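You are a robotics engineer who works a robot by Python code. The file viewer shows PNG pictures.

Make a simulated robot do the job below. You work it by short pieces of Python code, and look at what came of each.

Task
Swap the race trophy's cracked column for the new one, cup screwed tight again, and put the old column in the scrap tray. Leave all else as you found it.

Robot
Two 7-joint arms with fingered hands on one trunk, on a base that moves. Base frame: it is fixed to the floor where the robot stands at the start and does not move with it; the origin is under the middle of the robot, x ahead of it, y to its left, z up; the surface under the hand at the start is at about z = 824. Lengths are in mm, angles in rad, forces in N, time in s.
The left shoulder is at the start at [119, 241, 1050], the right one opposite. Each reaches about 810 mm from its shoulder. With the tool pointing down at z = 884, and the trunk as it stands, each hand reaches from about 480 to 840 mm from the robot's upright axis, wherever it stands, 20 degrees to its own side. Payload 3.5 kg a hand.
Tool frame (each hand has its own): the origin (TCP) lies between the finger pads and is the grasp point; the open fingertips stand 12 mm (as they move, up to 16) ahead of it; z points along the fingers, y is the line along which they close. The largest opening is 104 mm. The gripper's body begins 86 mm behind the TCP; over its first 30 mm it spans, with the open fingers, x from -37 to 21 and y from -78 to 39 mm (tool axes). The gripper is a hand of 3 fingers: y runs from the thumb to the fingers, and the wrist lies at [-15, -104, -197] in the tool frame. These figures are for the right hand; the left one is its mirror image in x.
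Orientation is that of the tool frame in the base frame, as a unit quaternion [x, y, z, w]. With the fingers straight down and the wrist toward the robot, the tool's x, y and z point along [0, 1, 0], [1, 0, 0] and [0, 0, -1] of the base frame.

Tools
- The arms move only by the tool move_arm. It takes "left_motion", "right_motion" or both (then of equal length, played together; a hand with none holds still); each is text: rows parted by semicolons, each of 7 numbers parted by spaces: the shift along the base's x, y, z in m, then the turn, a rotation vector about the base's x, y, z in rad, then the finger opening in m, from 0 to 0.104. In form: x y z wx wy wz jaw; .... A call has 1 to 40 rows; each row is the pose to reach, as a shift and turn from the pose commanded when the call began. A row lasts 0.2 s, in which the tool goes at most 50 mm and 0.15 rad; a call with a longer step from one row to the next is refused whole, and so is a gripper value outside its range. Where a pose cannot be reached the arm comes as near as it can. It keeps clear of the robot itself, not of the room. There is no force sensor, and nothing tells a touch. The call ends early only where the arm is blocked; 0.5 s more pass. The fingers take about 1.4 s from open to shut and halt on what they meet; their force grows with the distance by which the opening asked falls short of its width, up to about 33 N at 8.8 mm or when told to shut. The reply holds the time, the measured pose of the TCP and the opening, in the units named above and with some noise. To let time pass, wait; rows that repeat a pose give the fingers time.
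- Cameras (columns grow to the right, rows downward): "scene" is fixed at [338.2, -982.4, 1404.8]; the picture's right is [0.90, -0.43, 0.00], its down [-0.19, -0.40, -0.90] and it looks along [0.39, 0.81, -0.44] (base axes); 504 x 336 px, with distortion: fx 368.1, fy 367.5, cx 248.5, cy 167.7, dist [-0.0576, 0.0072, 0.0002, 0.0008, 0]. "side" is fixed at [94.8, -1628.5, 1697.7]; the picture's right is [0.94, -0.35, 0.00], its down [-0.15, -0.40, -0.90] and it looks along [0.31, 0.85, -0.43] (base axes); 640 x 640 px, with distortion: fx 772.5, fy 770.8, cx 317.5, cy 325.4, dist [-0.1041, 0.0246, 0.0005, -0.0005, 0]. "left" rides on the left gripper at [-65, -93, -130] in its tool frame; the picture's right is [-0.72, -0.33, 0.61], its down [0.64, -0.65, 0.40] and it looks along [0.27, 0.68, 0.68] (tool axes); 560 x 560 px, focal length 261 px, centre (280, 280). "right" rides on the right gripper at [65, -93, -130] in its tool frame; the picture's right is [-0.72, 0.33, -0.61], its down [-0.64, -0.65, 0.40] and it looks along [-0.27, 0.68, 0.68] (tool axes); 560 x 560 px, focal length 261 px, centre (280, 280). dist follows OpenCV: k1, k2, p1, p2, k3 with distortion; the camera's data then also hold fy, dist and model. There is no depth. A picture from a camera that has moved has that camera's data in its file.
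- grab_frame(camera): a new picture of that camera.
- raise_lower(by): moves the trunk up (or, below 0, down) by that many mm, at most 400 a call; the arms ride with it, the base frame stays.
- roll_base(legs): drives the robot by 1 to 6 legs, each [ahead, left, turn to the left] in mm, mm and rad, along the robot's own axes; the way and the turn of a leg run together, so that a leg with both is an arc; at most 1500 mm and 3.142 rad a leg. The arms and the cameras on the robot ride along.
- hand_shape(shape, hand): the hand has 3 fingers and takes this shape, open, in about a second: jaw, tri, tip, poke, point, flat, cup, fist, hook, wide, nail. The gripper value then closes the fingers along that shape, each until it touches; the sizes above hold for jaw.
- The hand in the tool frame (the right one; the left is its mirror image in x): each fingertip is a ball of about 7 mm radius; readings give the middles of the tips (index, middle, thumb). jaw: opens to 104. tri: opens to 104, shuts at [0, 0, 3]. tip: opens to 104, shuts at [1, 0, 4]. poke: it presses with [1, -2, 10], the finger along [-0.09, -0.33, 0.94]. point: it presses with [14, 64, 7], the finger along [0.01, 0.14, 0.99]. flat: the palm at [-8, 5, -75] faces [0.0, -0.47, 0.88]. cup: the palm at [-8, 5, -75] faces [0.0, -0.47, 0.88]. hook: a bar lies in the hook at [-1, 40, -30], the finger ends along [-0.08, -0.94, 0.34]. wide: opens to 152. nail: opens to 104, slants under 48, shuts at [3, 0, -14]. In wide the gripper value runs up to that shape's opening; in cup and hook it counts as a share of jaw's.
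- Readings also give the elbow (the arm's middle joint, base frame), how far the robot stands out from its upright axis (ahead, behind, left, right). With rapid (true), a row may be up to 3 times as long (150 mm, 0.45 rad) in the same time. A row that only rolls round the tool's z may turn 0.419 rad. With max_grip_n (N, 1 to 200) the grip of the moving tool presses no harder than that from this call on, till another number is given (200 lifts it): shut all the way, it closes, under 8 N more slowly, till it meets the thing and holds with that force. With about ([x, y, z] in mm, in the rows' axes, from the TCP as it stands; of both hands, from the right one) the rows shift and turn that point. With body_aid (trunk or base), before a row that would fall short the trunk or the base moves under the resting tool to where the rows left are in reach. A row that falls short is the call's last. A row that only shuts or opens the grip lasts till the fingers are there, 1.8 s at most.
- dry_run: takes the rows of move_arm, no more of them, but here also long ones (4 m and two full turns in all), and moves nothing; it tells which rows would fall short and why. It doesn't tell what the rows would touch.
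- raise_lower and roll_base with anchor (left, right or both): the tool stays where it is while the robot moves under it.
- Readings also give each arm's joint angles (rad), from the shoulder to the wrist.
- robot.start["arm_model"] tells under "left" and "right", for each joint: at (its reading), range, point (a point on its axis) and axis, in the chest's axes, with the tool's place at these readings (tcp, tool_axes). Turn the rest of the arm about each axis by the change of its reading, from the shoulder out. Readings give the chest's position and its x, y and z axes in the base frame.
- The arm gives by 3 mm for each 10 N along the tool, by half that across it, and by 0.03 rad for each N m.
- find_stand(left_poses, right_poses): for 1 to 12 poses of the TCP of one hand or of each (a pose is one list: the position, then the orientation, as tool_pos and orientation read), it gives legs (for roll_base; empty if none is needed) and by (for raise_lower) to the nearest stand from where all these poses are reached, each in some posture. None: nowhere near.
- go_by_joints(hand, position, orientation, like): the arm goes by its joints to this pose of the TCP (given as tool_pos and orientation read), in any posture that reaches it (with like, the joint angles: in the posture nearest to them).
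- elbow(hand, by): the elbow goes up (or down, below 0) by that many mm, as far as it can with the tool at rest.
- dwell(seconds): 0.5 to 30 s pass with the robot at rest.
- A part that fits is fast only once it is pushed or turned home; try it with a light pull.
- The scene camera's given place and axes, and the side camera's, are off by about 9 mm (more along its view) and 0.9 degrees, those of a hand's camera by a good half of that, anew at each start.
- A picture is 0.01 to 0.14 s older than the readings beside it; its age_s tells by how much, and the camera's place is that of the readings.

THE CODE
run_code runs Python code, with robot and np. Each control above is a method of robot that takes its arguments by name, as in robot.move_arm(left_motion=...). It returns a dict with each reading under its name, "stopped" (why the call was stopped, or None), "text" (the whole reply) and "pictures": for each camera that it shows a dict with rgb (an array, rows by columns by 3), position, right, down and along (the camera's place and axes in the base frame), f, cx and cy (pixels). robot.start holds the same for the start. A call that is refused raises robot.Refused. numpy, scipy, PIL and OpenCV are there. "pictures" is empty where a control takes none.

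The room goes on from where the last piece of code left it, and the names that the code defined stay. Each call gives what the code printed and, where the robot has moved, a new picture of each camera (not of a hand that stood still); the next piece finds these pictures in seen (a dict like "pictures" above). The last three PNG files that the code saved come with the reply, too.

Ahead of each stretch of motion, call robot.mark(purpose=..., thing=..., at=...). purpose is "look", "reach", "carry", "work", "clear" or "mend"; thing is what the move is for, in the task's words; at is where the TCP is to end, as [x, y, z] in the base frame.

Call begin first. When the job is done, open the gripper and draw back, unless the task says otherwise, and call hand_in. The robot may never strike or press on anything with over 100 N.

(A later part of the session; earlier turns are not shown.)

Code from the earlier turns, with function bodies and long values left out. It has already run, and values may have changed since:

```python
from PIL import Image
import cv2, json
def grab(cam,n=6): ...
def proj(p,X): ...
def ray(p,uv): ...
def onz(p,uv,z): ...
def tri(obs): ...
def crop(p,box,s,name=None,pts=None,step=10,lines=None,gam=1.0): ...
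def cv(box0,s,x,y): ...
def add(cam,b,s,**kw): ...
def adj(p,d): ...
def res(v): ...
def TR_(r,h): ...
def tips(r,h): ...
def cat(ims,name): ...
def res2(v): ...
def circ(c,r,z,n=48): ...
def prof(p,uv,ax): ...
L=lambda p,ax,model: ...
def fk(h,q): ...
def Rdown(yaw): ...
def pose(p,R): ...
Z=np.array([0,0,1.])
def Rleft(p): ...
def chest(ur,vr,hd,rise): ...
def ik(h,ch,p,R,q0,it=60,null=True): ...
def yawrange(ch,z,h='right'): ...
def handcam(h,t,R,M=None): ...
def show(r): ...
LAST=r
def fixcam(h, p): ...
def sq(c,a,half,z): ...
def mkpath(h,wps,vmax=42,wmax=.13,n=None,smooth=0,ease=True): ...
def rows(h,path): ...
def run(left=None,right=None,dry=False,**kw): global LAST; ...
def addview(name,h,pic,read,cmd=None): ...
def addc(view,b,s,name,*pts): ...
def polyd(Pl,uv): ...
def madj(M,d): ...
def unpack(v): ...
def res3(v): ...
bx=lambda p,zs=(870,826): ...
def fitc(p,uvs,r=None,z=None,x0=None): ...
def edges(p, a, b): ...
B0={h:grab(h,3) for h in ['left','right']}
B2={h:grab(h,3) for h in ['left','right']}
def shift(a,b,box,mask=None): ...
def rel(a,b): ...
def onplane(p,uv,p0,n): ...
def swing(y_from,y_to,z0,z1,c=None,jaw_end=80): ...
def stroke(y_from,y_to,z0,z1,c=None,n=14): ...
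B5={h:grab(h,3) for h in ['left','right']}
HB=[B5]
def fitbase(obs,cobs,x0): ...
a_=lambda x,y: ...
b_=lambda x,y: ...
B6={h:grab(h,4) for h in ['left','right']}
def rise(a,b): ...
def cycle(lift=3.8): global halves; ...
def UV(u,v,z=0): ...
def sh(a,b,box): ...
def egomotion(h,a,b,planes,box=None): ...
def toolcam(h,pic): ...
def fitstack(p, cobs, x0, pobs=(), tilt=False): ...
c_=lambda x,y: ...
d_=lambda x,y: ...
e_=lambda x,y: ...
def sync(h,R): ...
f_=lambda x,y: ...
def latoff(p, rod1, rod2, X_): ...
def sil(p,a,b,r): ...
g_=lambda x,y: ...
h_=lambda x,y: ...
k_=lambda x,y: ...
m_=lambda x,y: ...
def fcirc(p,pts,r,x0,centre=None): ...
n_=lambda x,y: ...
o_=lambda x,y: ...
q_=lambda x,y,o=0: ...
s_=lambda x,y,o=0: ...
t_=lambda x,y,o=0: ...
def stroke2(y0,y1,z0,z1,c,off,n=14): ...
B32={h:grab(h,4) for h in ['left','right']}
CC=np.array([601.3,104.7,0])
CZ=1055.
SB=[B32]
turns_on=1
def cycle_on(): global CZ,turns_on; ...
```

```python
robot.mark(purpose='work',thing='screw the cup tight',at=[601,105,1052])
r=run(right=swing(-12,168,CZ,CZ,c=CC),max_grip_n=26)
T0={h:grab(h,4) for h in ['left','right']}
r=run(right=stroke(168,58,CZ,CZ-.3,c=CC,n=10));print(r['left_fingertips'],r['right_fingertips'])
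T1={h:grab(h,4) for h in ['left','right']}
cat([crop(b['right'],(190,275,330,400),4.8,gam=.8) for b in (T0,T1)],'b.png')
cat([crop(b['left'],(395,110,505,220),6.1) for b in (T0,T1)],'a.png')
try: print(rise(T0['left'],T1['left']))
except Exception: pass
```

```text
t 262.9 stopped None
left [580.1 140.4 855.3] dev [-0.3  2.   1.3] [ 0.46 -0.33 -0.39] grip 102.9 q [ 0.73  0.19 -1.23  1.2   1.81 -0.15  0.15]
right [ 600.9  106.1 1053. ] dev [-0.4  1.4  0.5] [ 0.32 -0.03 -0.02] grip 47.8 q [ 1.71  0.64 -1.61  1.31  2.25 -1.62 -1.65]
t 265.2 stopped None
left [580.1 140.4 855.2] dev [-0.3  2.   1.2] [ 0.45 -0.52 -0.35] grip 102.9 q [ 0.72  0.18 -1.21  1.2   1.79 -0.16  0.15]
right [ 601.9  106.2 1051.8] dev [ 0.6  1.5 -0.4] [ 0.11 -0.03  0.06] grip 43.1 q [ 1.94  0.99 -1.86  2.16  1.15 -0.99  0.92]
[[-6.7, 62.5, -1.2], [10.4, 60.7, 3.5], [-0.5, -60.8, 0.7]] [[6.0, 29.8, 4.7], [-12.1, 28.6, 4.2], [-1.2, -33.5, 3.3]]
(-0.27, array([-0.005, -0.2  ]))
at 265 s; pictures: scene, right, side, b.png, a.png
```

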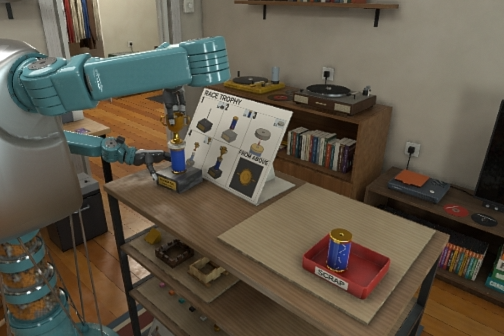

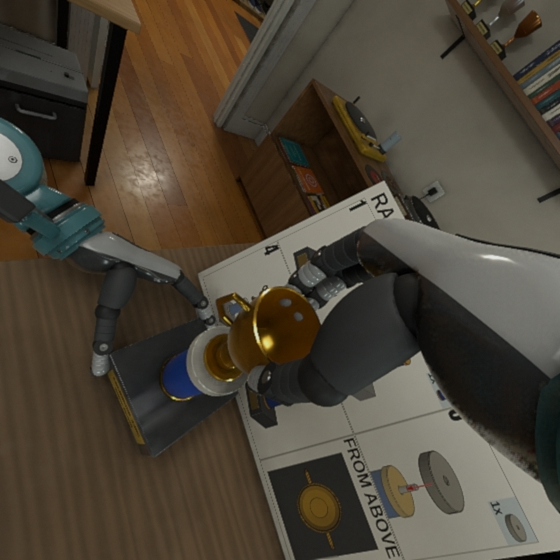

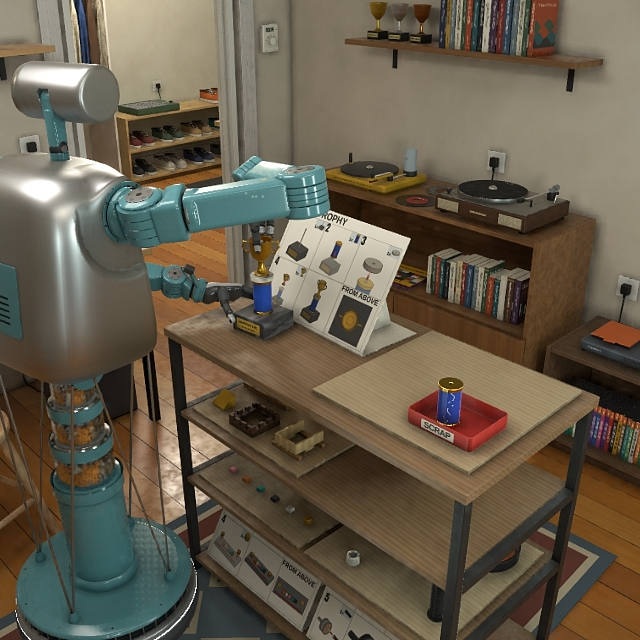

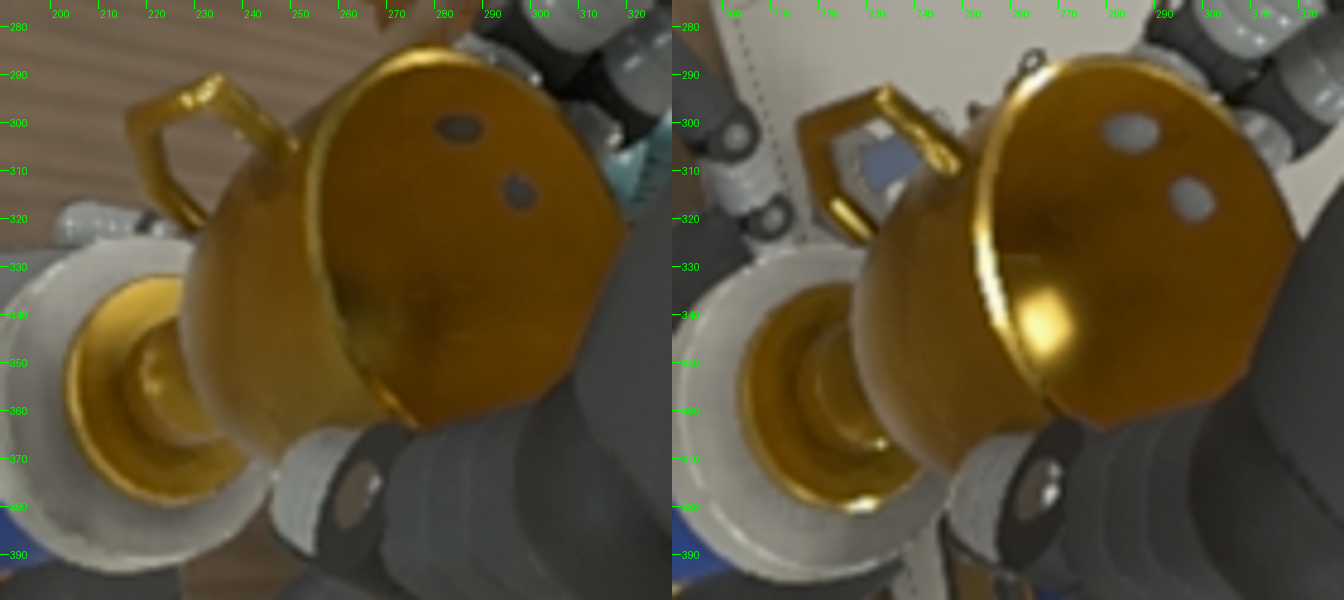

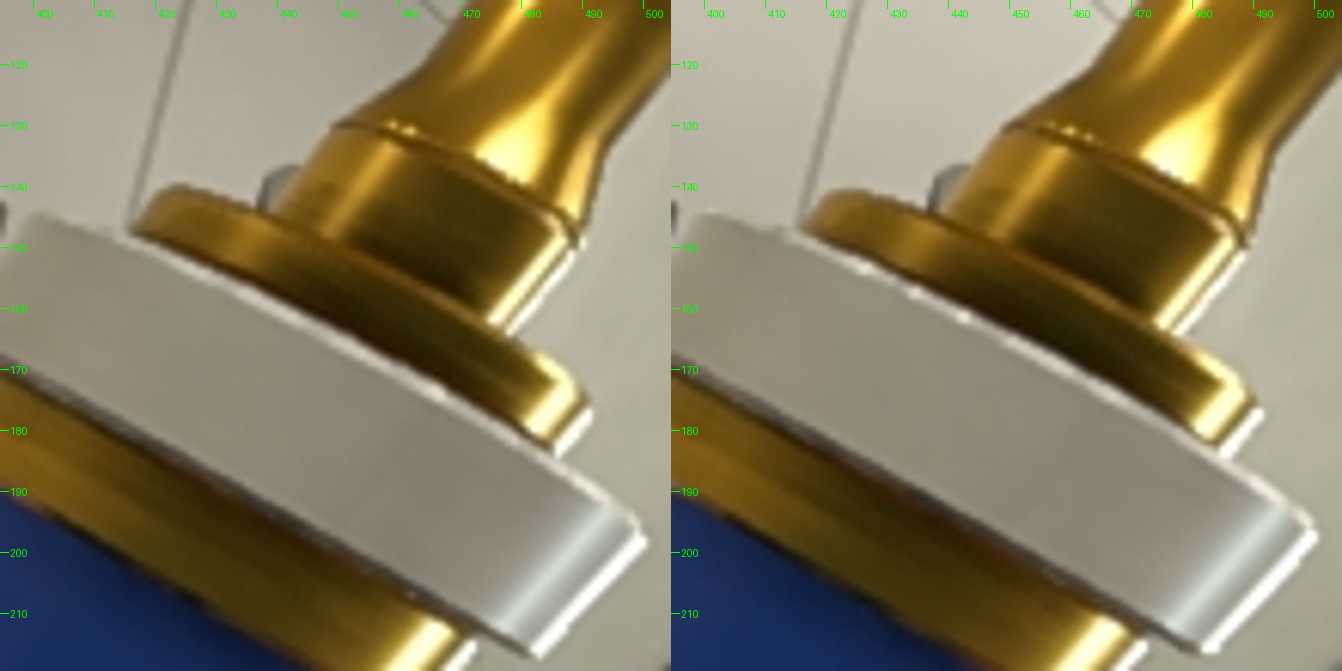

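```python
def hangle(pic,a,b):
    pass
r=run(right=stroke(58,13,CZ-.3,CZ-.5,c=CC,n=7));print(r['left_fingertips'],r['right_fingertips'])
T2={h:grab(h,4) for h in ['left','right']}
cat([crop(b['right'],(190,275,330,400),4.8,gam=.8) for b in (T1,T2)],'b.png')
cat([crop(b['left'],(395,110,505,220),6.1) for b in (T1,T2)],'a.png')
try: print(rise(T1['left'],T2['left']))
except Exception: pass
print('base',sh(T1['left'],T2['left'],(380,340,440,390)),'board',sh(T1['left'],T2['left'],(300,20,400,120)))
```

```text
t 267.0 stopped None
left [580.1 140.4 855.3] dev [-0.3  2.   1.3] [ 0.46 -0.33 -0.39] grip 102.9 q [ 0.72  0.18 -1.2   1.19  1.79 -0.17  0.14]
right [ 601.8  106.  1052.9] dev [0.5 1.3 0.9] [ 0.06 -0.48 -0.18] grip 43.1 q [ 1.94  0.74 -1.85  2.17  1.04 -1.55  1.85]
[[-6.7, 62.5, -1.2], [10.4, 60.7, 3.5], [-0.5, -60.8, 0.7]] [[6.0, 29.8, 4.7], [-12.1, 28.6, 4.2], [-1.2, -33.5, 3.3]]
(-0.16, array([0.005, 0.22 ]))
base [0.03 0.09 0.96] board [0.15 0.16 1.  ]
at 267 s; pictures: scene, right, side, b.png, a.png
```

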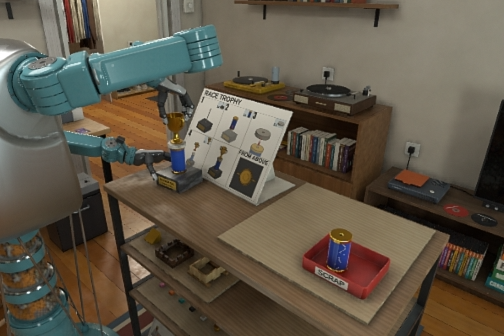

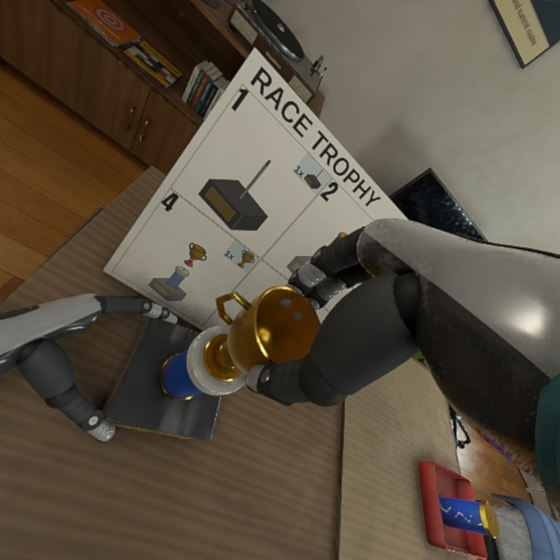

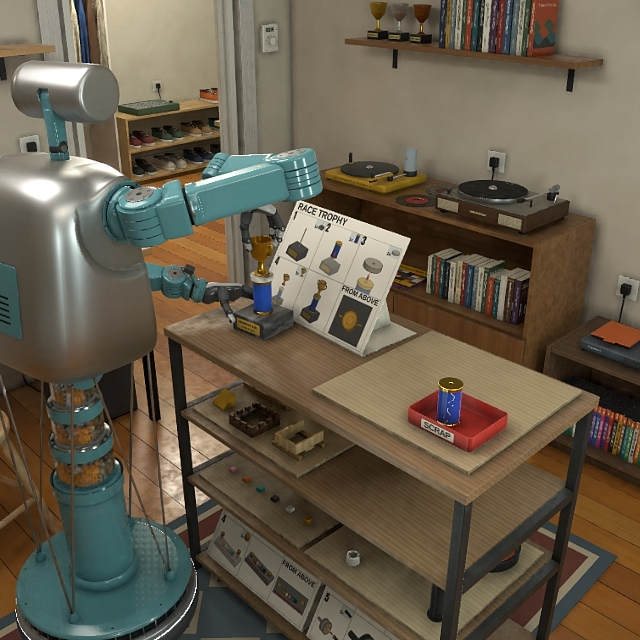

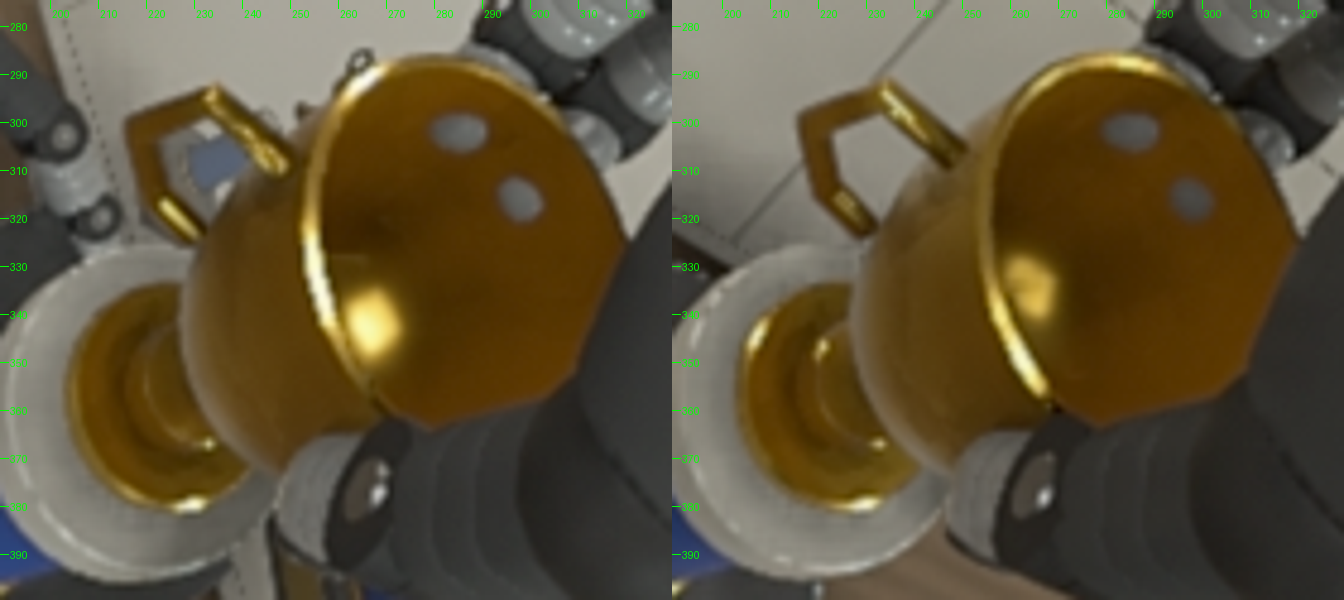

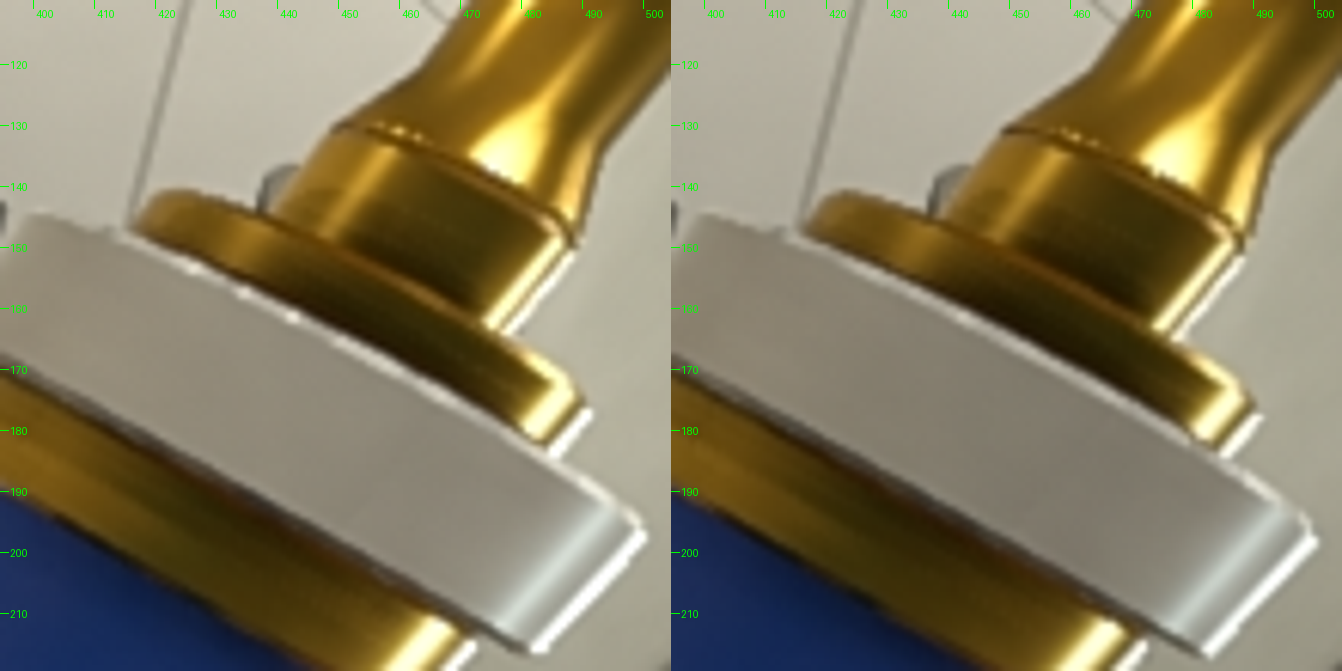

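```python
def hang(uv,ctr_rim):
    tc=toolcam('right',T2['right']);d=ray(tc,uv);o=tc['position'];c=np.array(ctr_rim)
    # nearer crossing with a cylinder of radius 43 about the cup's axis
    a=d[:2]@d[:2];b=2*(o[:2]-c)@d[:2];cc_=(o[:2]-c)@(o[:2]-c)-43.5**2;t=(-b-np.sqrt(b*b-4*a*cc_))/(2*a);P_=o+t*d
    return np.degrees(np.arctan2(P_[0]-c[0],P_[1]-c[1])).round(1),P_.round(1)
print(hang(cv((190,275),4.8,885-672,84),(-1.5,0)),hang(cv((160,260),3,203,200),(0,0)))
r=run(right=stroke(13,-5,CZ-.5,CZ-.6,c=CC,n=5));print(r['left_fingertips'],r['right_fingertips'])
T3={h:grab(h,4) for h in ['left','right']}
cat([crop(b['right'],(190,275,330,400),4.8,gam=.8) for b in (T2,T3)],'b.png')
try: print(rise(T2['left'],T3['left']))
except Exception: pass
print('base',sh(T2['left'],T3['left'],(380,340,440,390)),'board',sh(T2['left'],T3['left'],(300,20,400,120)))
```

```text
(np.float64(93.8), array([41.9, -2.9, -6.4])) (np.float64(125.7), array([ 35.3, -25.4,  -9.7]))
t 268.3 stopped None
left [580.1 140.4 855.3] dev [-0.3  2.   1.3] [ 0.46 -0.33 -0.39] grip 102.9 q [ 0.71  0.18 -1.2   1.19  1.79 -0.17  0.13]
right [ 601.6  105.5 1052.9] dev [0.3 0.8 1. ] [-0.25 -0.23  0.06] grip 42.9 q [ 1.93  0.62 -1.84  2.08  1.15 -1.72  2.13]
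[[-6.7, 62.5, -1.2], [10.4, 60.7, 3.5], [-0.5, -60.8, 0.7]] [[6.0, 29.8, 4.7], [-12.1, 28.6, 4.2], [-0.2, -33.0, 2.7]]
(-0.03, array([0.   , 0.055]))
base [0.05 0.03 0.97] board [0.03 0.02 1.  ]
at 268 s; pictures: scene, right, side, b.png
```

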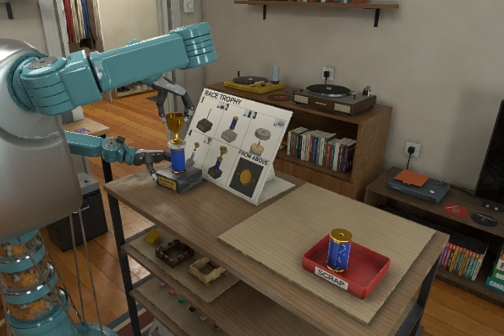

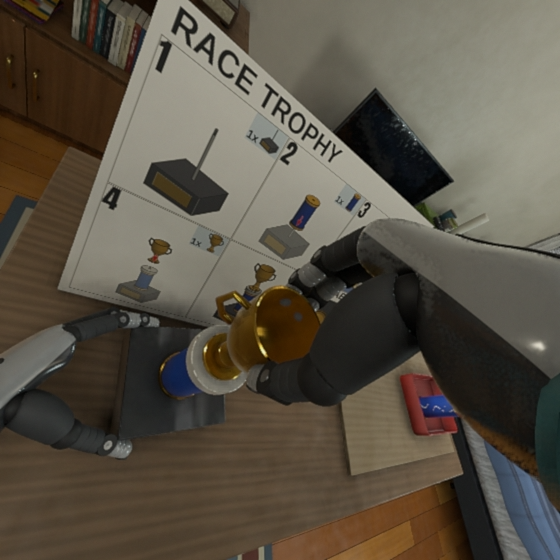

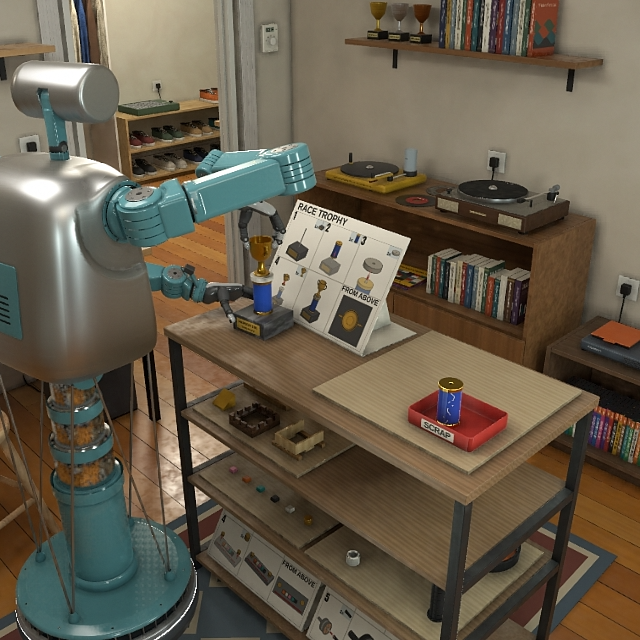

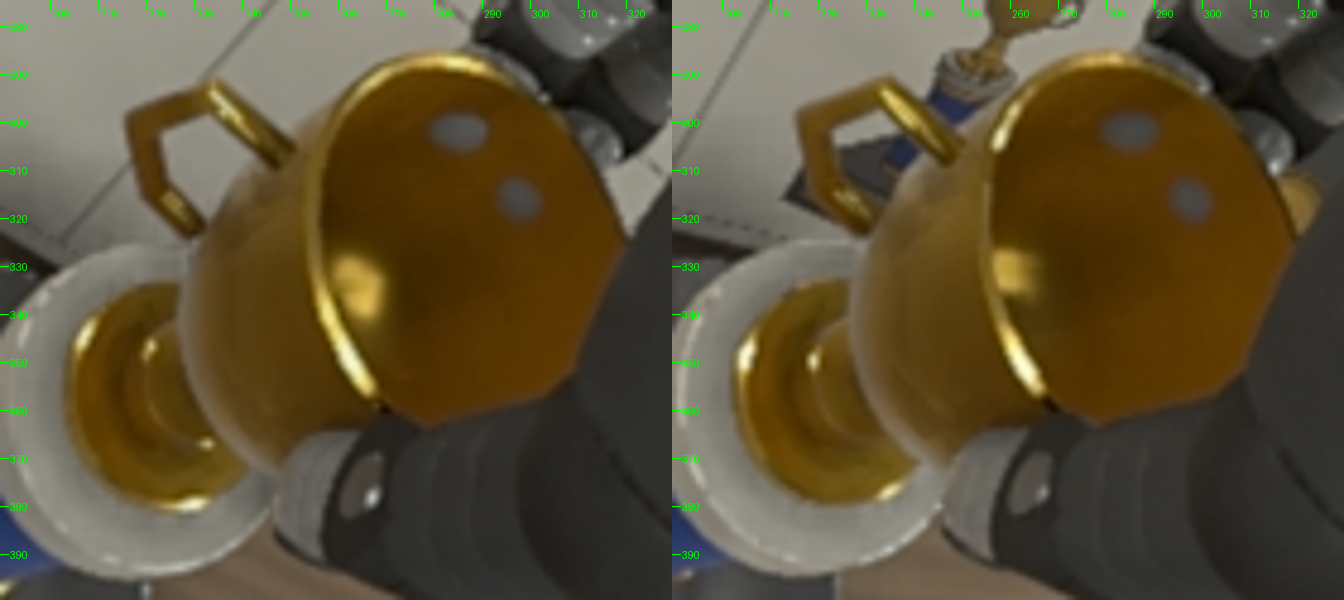

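```python
YN_=-5;TT=[T3]
def more(dy,n=5):
    global YN_
    pa=stroke(YN_,YN_-dy,CZ-.6,CZ-.6,c=CC,n=n)
    d=robot.dry_run(right_motion=rows('right',pa))
    if 'every row is in reach' not in d['text']: print(d['text']);return
    r=run(right=pa);YN_-=dy;print(YN_,r['left_fingertips'],r['right_fingertips'])
    T={h:grab(h,4) for h in ['left','right']};TT.append(T)
    cat([crop(b['right'],(190,275,330,400),4.8,gam=.8) for b in TT[-2:]],'b.png')
    try: print(rise(TT[-2]['left'],T['left']))
    except Exception: pass
    print('base',sh(TT[-2]['left'],T['left'],(380,340,440,390)),'board',sh(TT[-2]['left'],T['left'],(300,20,400,120)))
more(20)
```

```text
t 269.8 stopped None
left [580.  140.4 855.3] dev [-0.4  2.   1.3] [ 0.45 -0.52 -0.35] grip 102.9 q [ 0.72  0.18 -1.2   1.19  1.8  -0.17  0.14]
right [ 601.3  104.2 1052.9] dev [ 0.  -0.5  1. ] [-0.07 -0.32  0.09] grip 43.0 q [ 2.    0.49 -1.93  1.95  1.35 -1.79  2.43]
-25 [[-6.7, 62.5, -1.2], [10.4, 60.7, 3.5], [-0.5, -60.8, 0.7]] [[6.0, 29.8, 4.7], [-11.1, 29.0, 3.7], [-0.2, -33.0, 2.7]]
(-0.04, array([-0.05 , -0.245]))
base [-0.14 -0.15  0.95] board [0.08 0.14 1.  ]
at 270 s; pictures: scene, right, side, b.png
```

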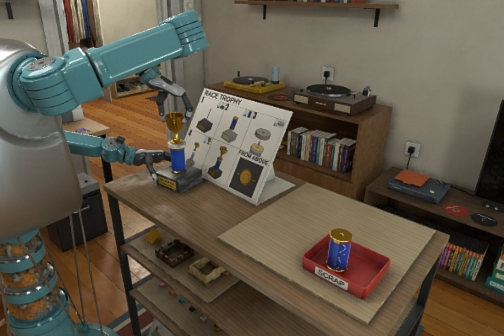

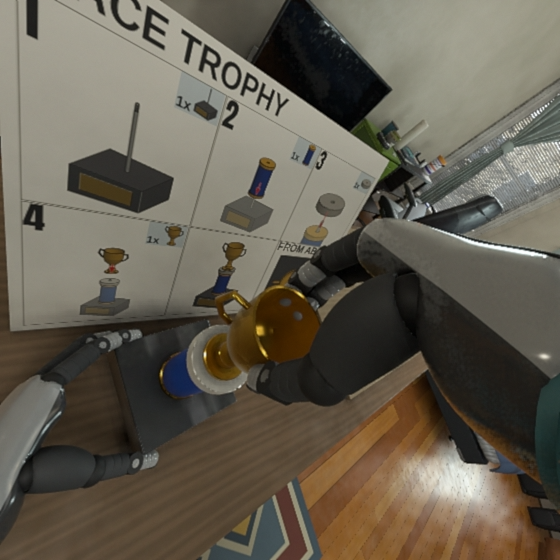

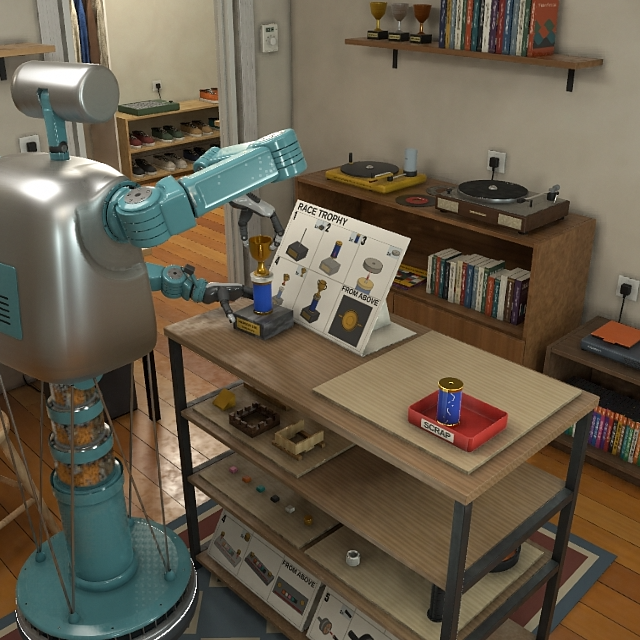

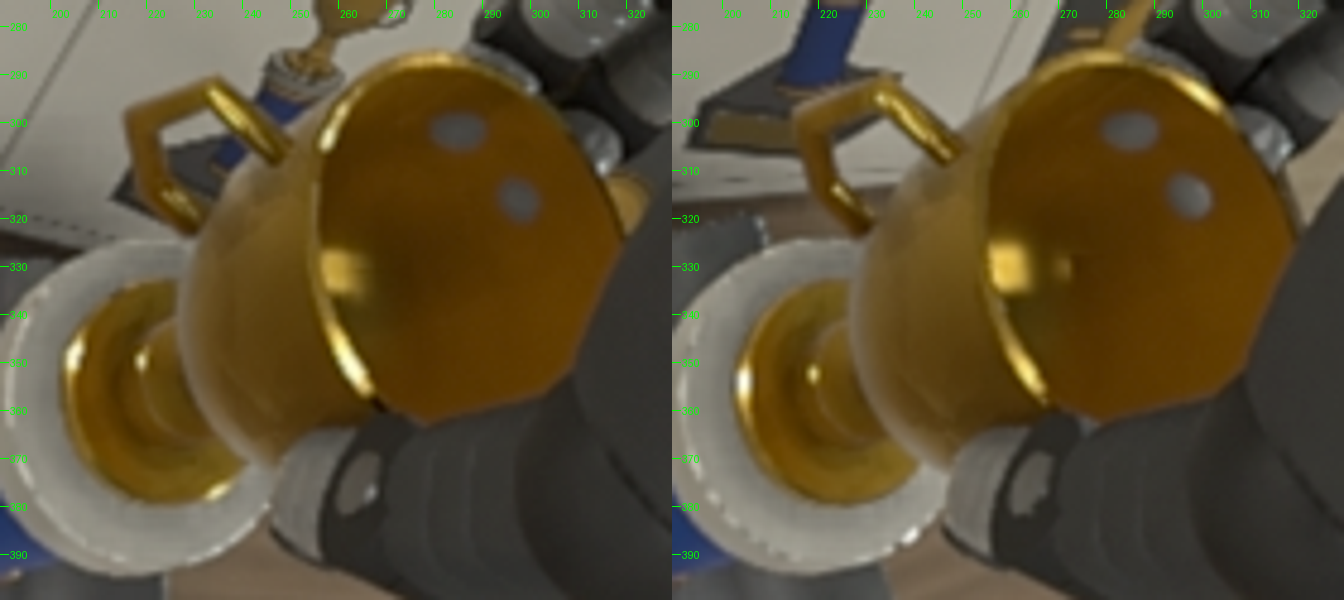

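```python
def rectify(pic,axy,z0=945,z1=1012,hw=36,s=10):
    p=fixcam('left',pic);d=np.r_[axy-p['position'][:2],0];d/=np.linalg.norm(d);rt=np.array([d[1],-d[0],0])
    a,z=np.meshgrid(np.arange(-hw,hw,1/s),np.arange(z1,z0,-1/s));P_=np.r_[axy,0]+a.reshape(-1,1)*rt+z.reshape(-1,1)*Z
    uv=proj(p,P_).reshape(a.shape+(2,)).astype(np.float32)
    return dict(rgb=cv2.remap(pic['rgb'],uv[...,0],uv[...,1],cv2.INTER_CUBIC))
def best(pic,ax0,ref):
    p=fixcam('left',pic);m=ax0-p['position'][:2];m/=np.linalg.norm(m);n=np.array([m[1],-m[0]]);a=ax0.copy()
    for i in range(4):
        q=rectify(pic,a)
        l=shift(ref,q,(50,390,130,530));r_=shift(ref,q,(590,390,670,530))
        a=a+n*(l[0]+r_[0])/20+m*(-(r_[0]-l[0])/10/57*165)
    return rectify(pic,a),a
ref=rectify(B0['left'],np.array([592.3,110.8]))
outs=[ref]
for nm,pic in [('B2',B2['left']),('B5',B5['left']),('B6',B6['left']),('T0',T0['left']),('T2',T2['left']),('now',TT[-1]['left'])]:
    try:
        q,a=best(pic,np.array([592.3,110.8]) if nm in('B2','B5') else np.array([602.,105.5]),ref)
        dl=shift(ref,q,(50,390,130,530));dr=shift(ref,q,(590,390,670,530));fl=shift(ref,q,(150,335,250,395));fr=shift(ref,q,(470,335,570,395));cl=shift(ref,q,(235,200,300,340));cr=shift(ref,q,(420,200,490,340))
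        dz=(dl[1]+dr[1])/2
        print(nm,a.round(1),'gap by foot',round((dz-(fl[1]+fr[1])/2)/10,2),'by collar',round((dz-(cl[1]+cr[1])/2)/10,2))
    except Exception as e: print(nm,'fail')
cat([Image.fromarray(x['rgb']) for x in (ref,q)],'a.png')
```

```text
B2 fail
B5 [603.6 104.7] gap by foot 0.68 by collar 2.3
B6 [601.6 104.8] gap by foot -0.26 by collar 1.34
T0 [603.7 103.8] gap by foot 0.2 by collar 0.97
T2 [603.6 103.9] gap by foot -0.45 by collar 0.51
now [603.6 104. ] gap by foot -0.54 by collar 0.37
at 270 s; pictures: a.png
```

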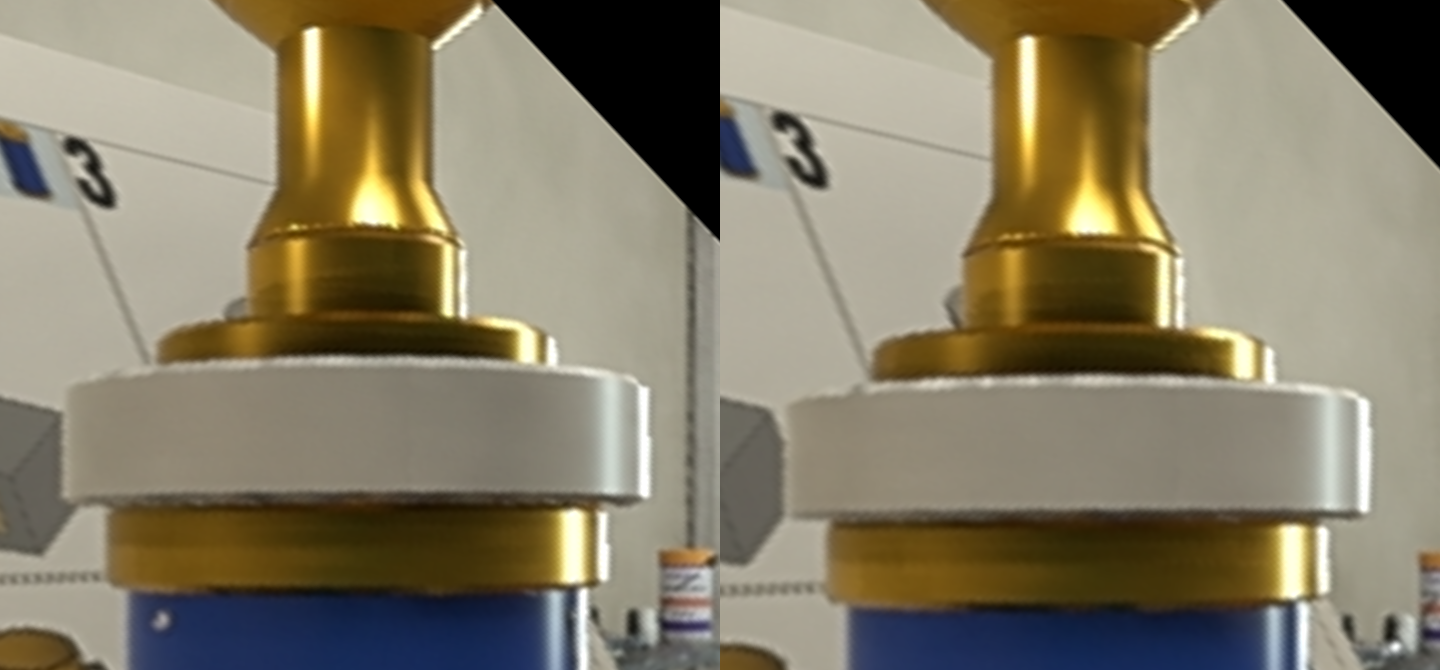

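```python
robot.mark(purpose='work',thing='screw the cup on',at=[601,105,1052])
r=run(right=swing(-25,155,CZ,CZ,c=CC)+stroke(155,22,CZ,CZ-.6,c=CC,n=11),max_grip_n=22);YN_=22;print(r['left_fingertips'],r['right_fingertips'])
T={h:grab(h,4) for h in ['left','right']};TT.append(T)
cat([crop(b['right'],(190,275,330,400),4.8,gam=.8) for b in TT[-2:]],'b.png')
q,a=best(T['left'],np.array([603.6,104.]),ref)
cat([Image.fromarray(x['rgb']) for x in (ref,q)],'a.png')
print(rise(TT[-2]['left'],T['left']))
```

```text
t 278.5 stopped None
left [580.1 140.5 855.3] dev [-0.3  2.1  1.3] [ 0.46 -0.33 -0.39] grip 102.9 q [ 0.72  0.18 -1.22  1.2   1.8  -0.16  0.14]
right [ 602.7  103.8 1053.8] dev [ 1.4 -0.9  1.9] [ 0.03 -0.16  0.02] grip 44.3 q [ 2.05  0.78 -1.98  2.2   1.05 -1.36  1.74]
[[-6.7, 62.5, -1.2], [10.4, 60.7, 3.5], [-0.5, -60.8, 0.7]] [[6.0, 29.8, 4.7], [-11.1, 29.0, 3.7], [-0.2, -33.0, 2.7]]
(-0.39, array([0.085, 0.42 ]))
at 279 s; pictures: scene, right, side, b.png, a.png
```

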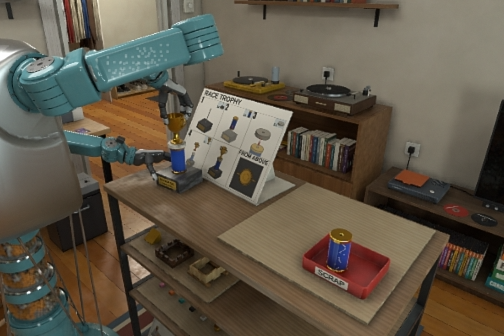

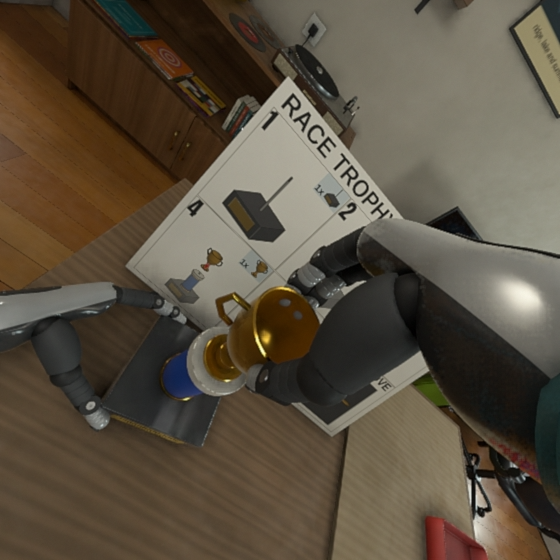

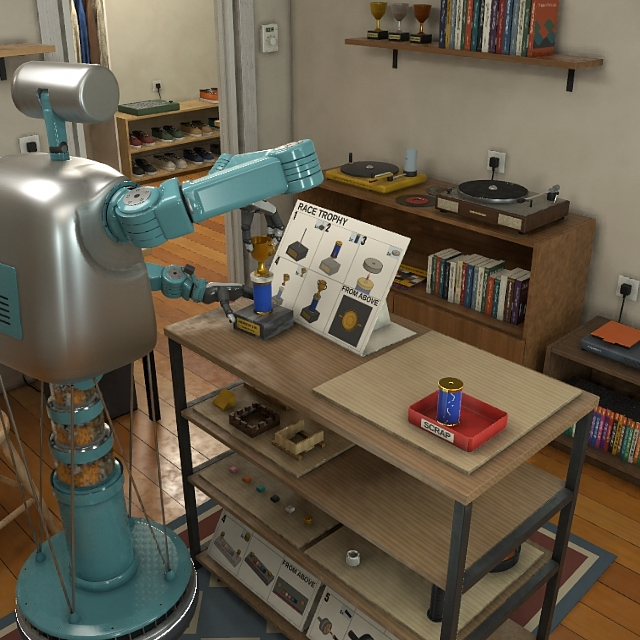

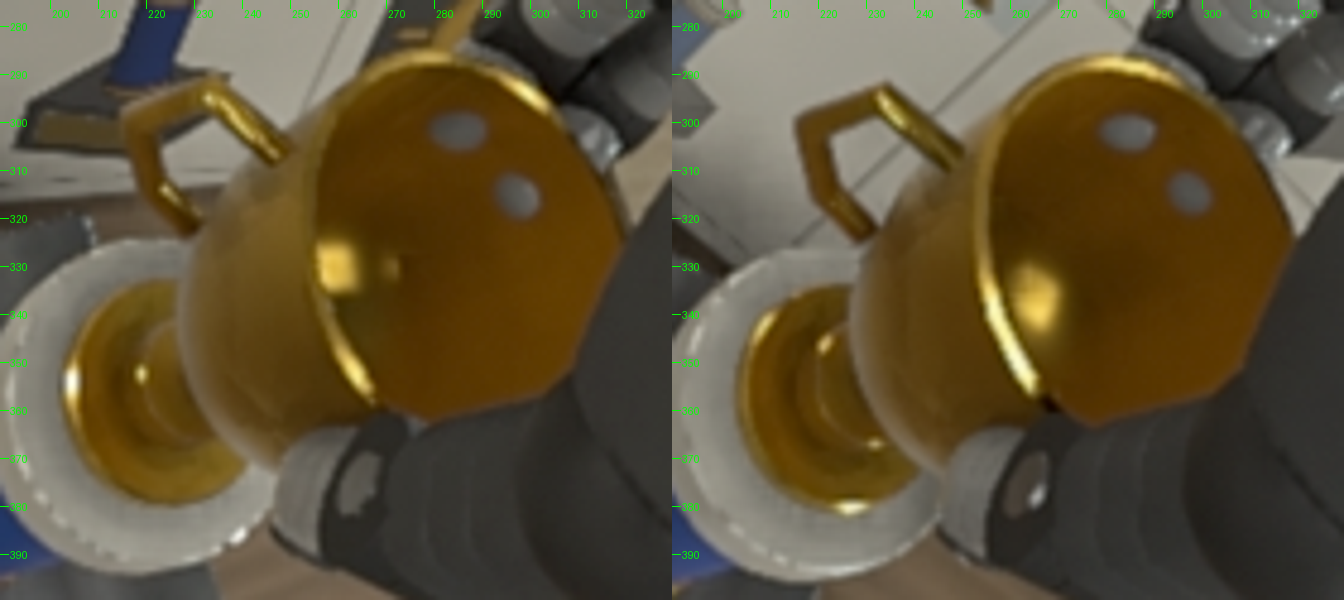

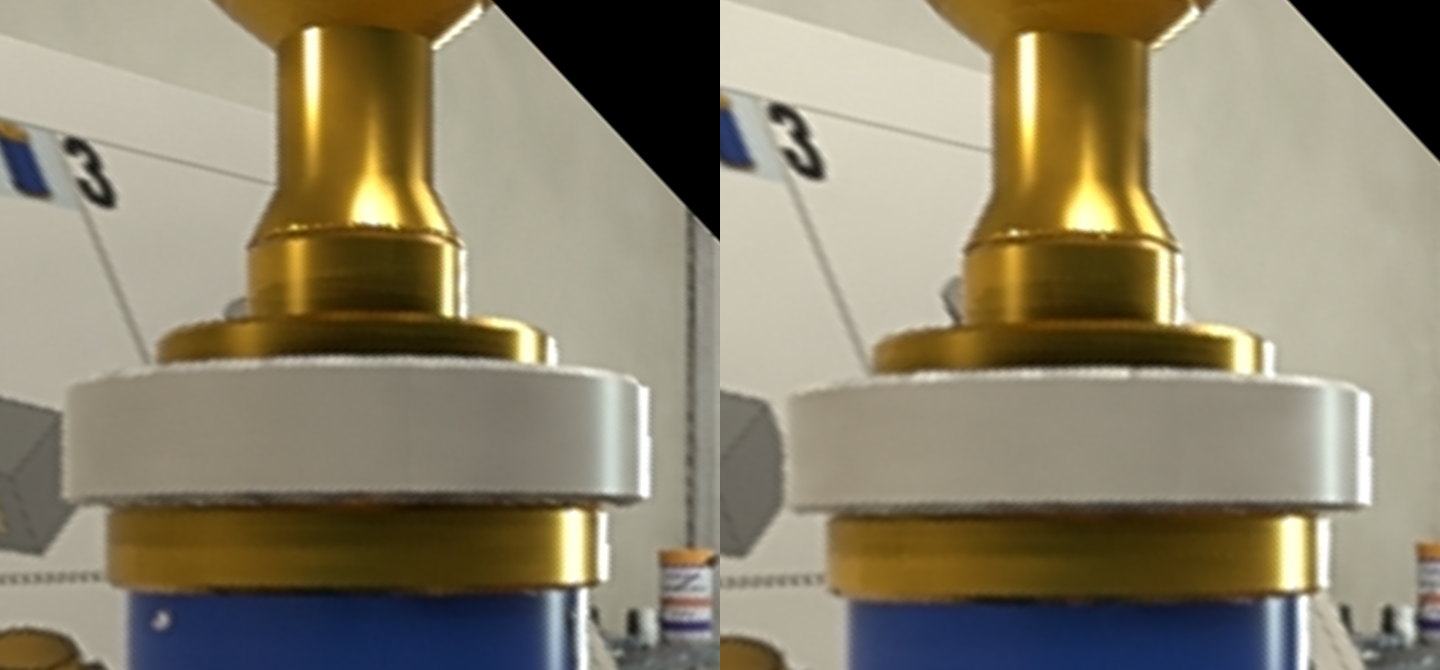

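```python
r=run(right=stroke(22,-12,CZ-.6,CZ-.7,c=CC,n=5))
Ta={h:grab(h,3) for h in ['right']}
print('handle shift',sh(TT[-1]['right'],Ta['right'],(222,300,250,325)))
crop(Ta['right'],(190,275,330,400),4.8,'a.png',gam=.8)
```

```text
t 279.9 stopped None
left [580.1 140.5 855.3] dev [-0.3  2.1  1.3] [ 0.46 -0.33 -0.39] grip 102.9 q [ 0.74  0.19 -1.23  1.2   1.8  -0.15  0.16]
right [ 602.5  103.9 1052.4] dev [ 1.2 -0.8  0.6] [ 0.13 -0.34  0.14] grip 44.3 q [ 2.04  0.56 -1.96  2.05  1.26 -1.68  2.27]
handle shift None
at 280 s; pictures: scene, right, side, a.png
```

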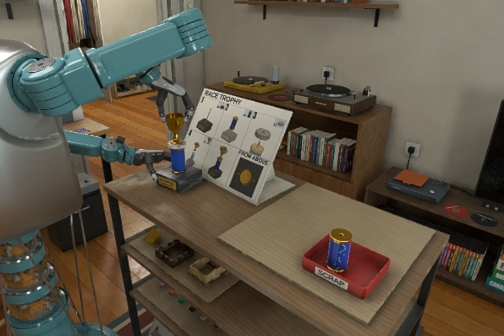

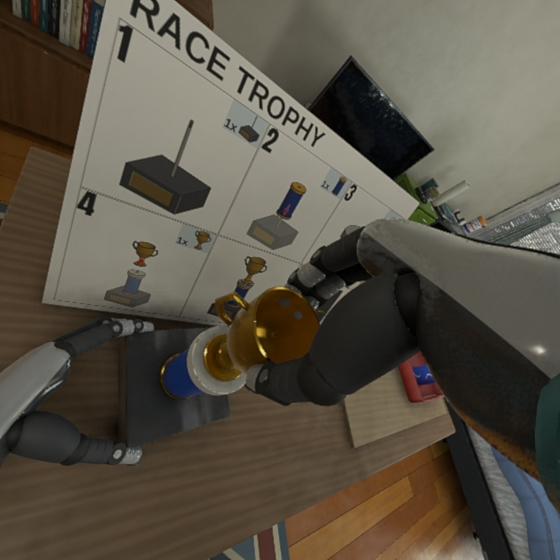

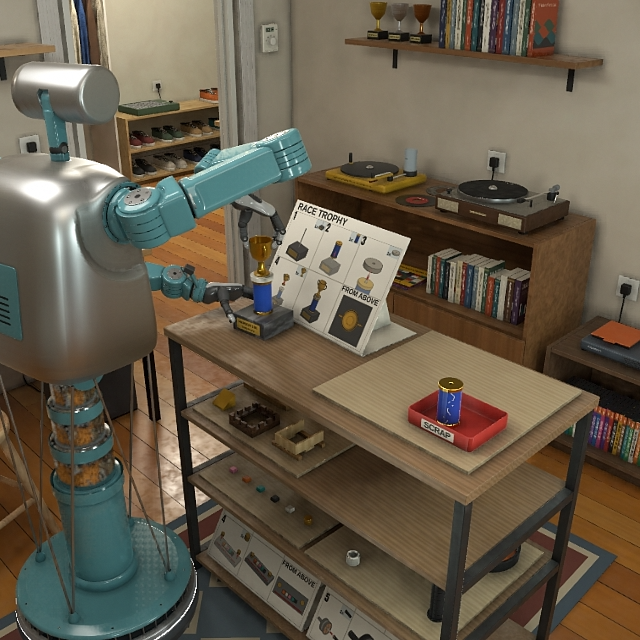

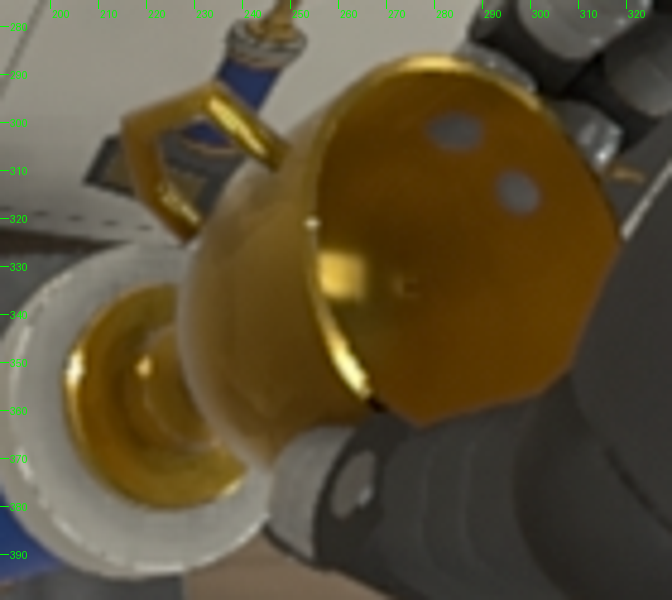

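```python
robot.mark(purpose='work',thing='screw the cup tight',at=[601,105,1052])
CZ=1052.
r=run(right=swing(-12,168,CZ,CZ,c=CC)+stroke(168,48,CZ,CZ-.6,c=CC,n=11),max_grip_n=28);YN_=48;print(r['left_fingertips'],r['right_fingertips'])
T={h:grab(h,4) for h in ['left','right']};TT.append(T)
cat([crop(b['right'],(190,275,330,400),4.8,gam=.8) for b in TT[-2:]],'b.png')
q,a=best(T['left'],np.array([603.6,104.]),ref)
cat([Image.fromarray(x['rgb']) for x in (ref,q)],'a.png')
print(rise(TT[-2]['left'],T['left']))
```

```text
t 291.7 stopped None
left [579.7 139.7 855.5] dev [-0.7  1.3  1.5] [ 0.46 -0.33 -0.39] grip 102.9 q [ 0.72  0.18 -1.2   1.19  1.8  -0.17  0.14]
right [ 601.5  105.5 1051.5] dev [0.2 0.8 0.1] [ 0.21 -0.08  0.78] grip 42.0 q [ 2.    0.95 -1.93  2.2   1.07 -1.06  1.18]
[[-6.7, 62.5, -1.2], [10.4, 60.7, 3.5], [-0.5, -60.8, 0.7]] [[8.4, 30.5, 3.6], [-11.2, 30.2, 3.8], [-4.3, -32.6, 3.1]]
(-0.24, array([0.055, 0.5  ]))
at 292 s; pictures: scene, right, side, b.png, a.png
```

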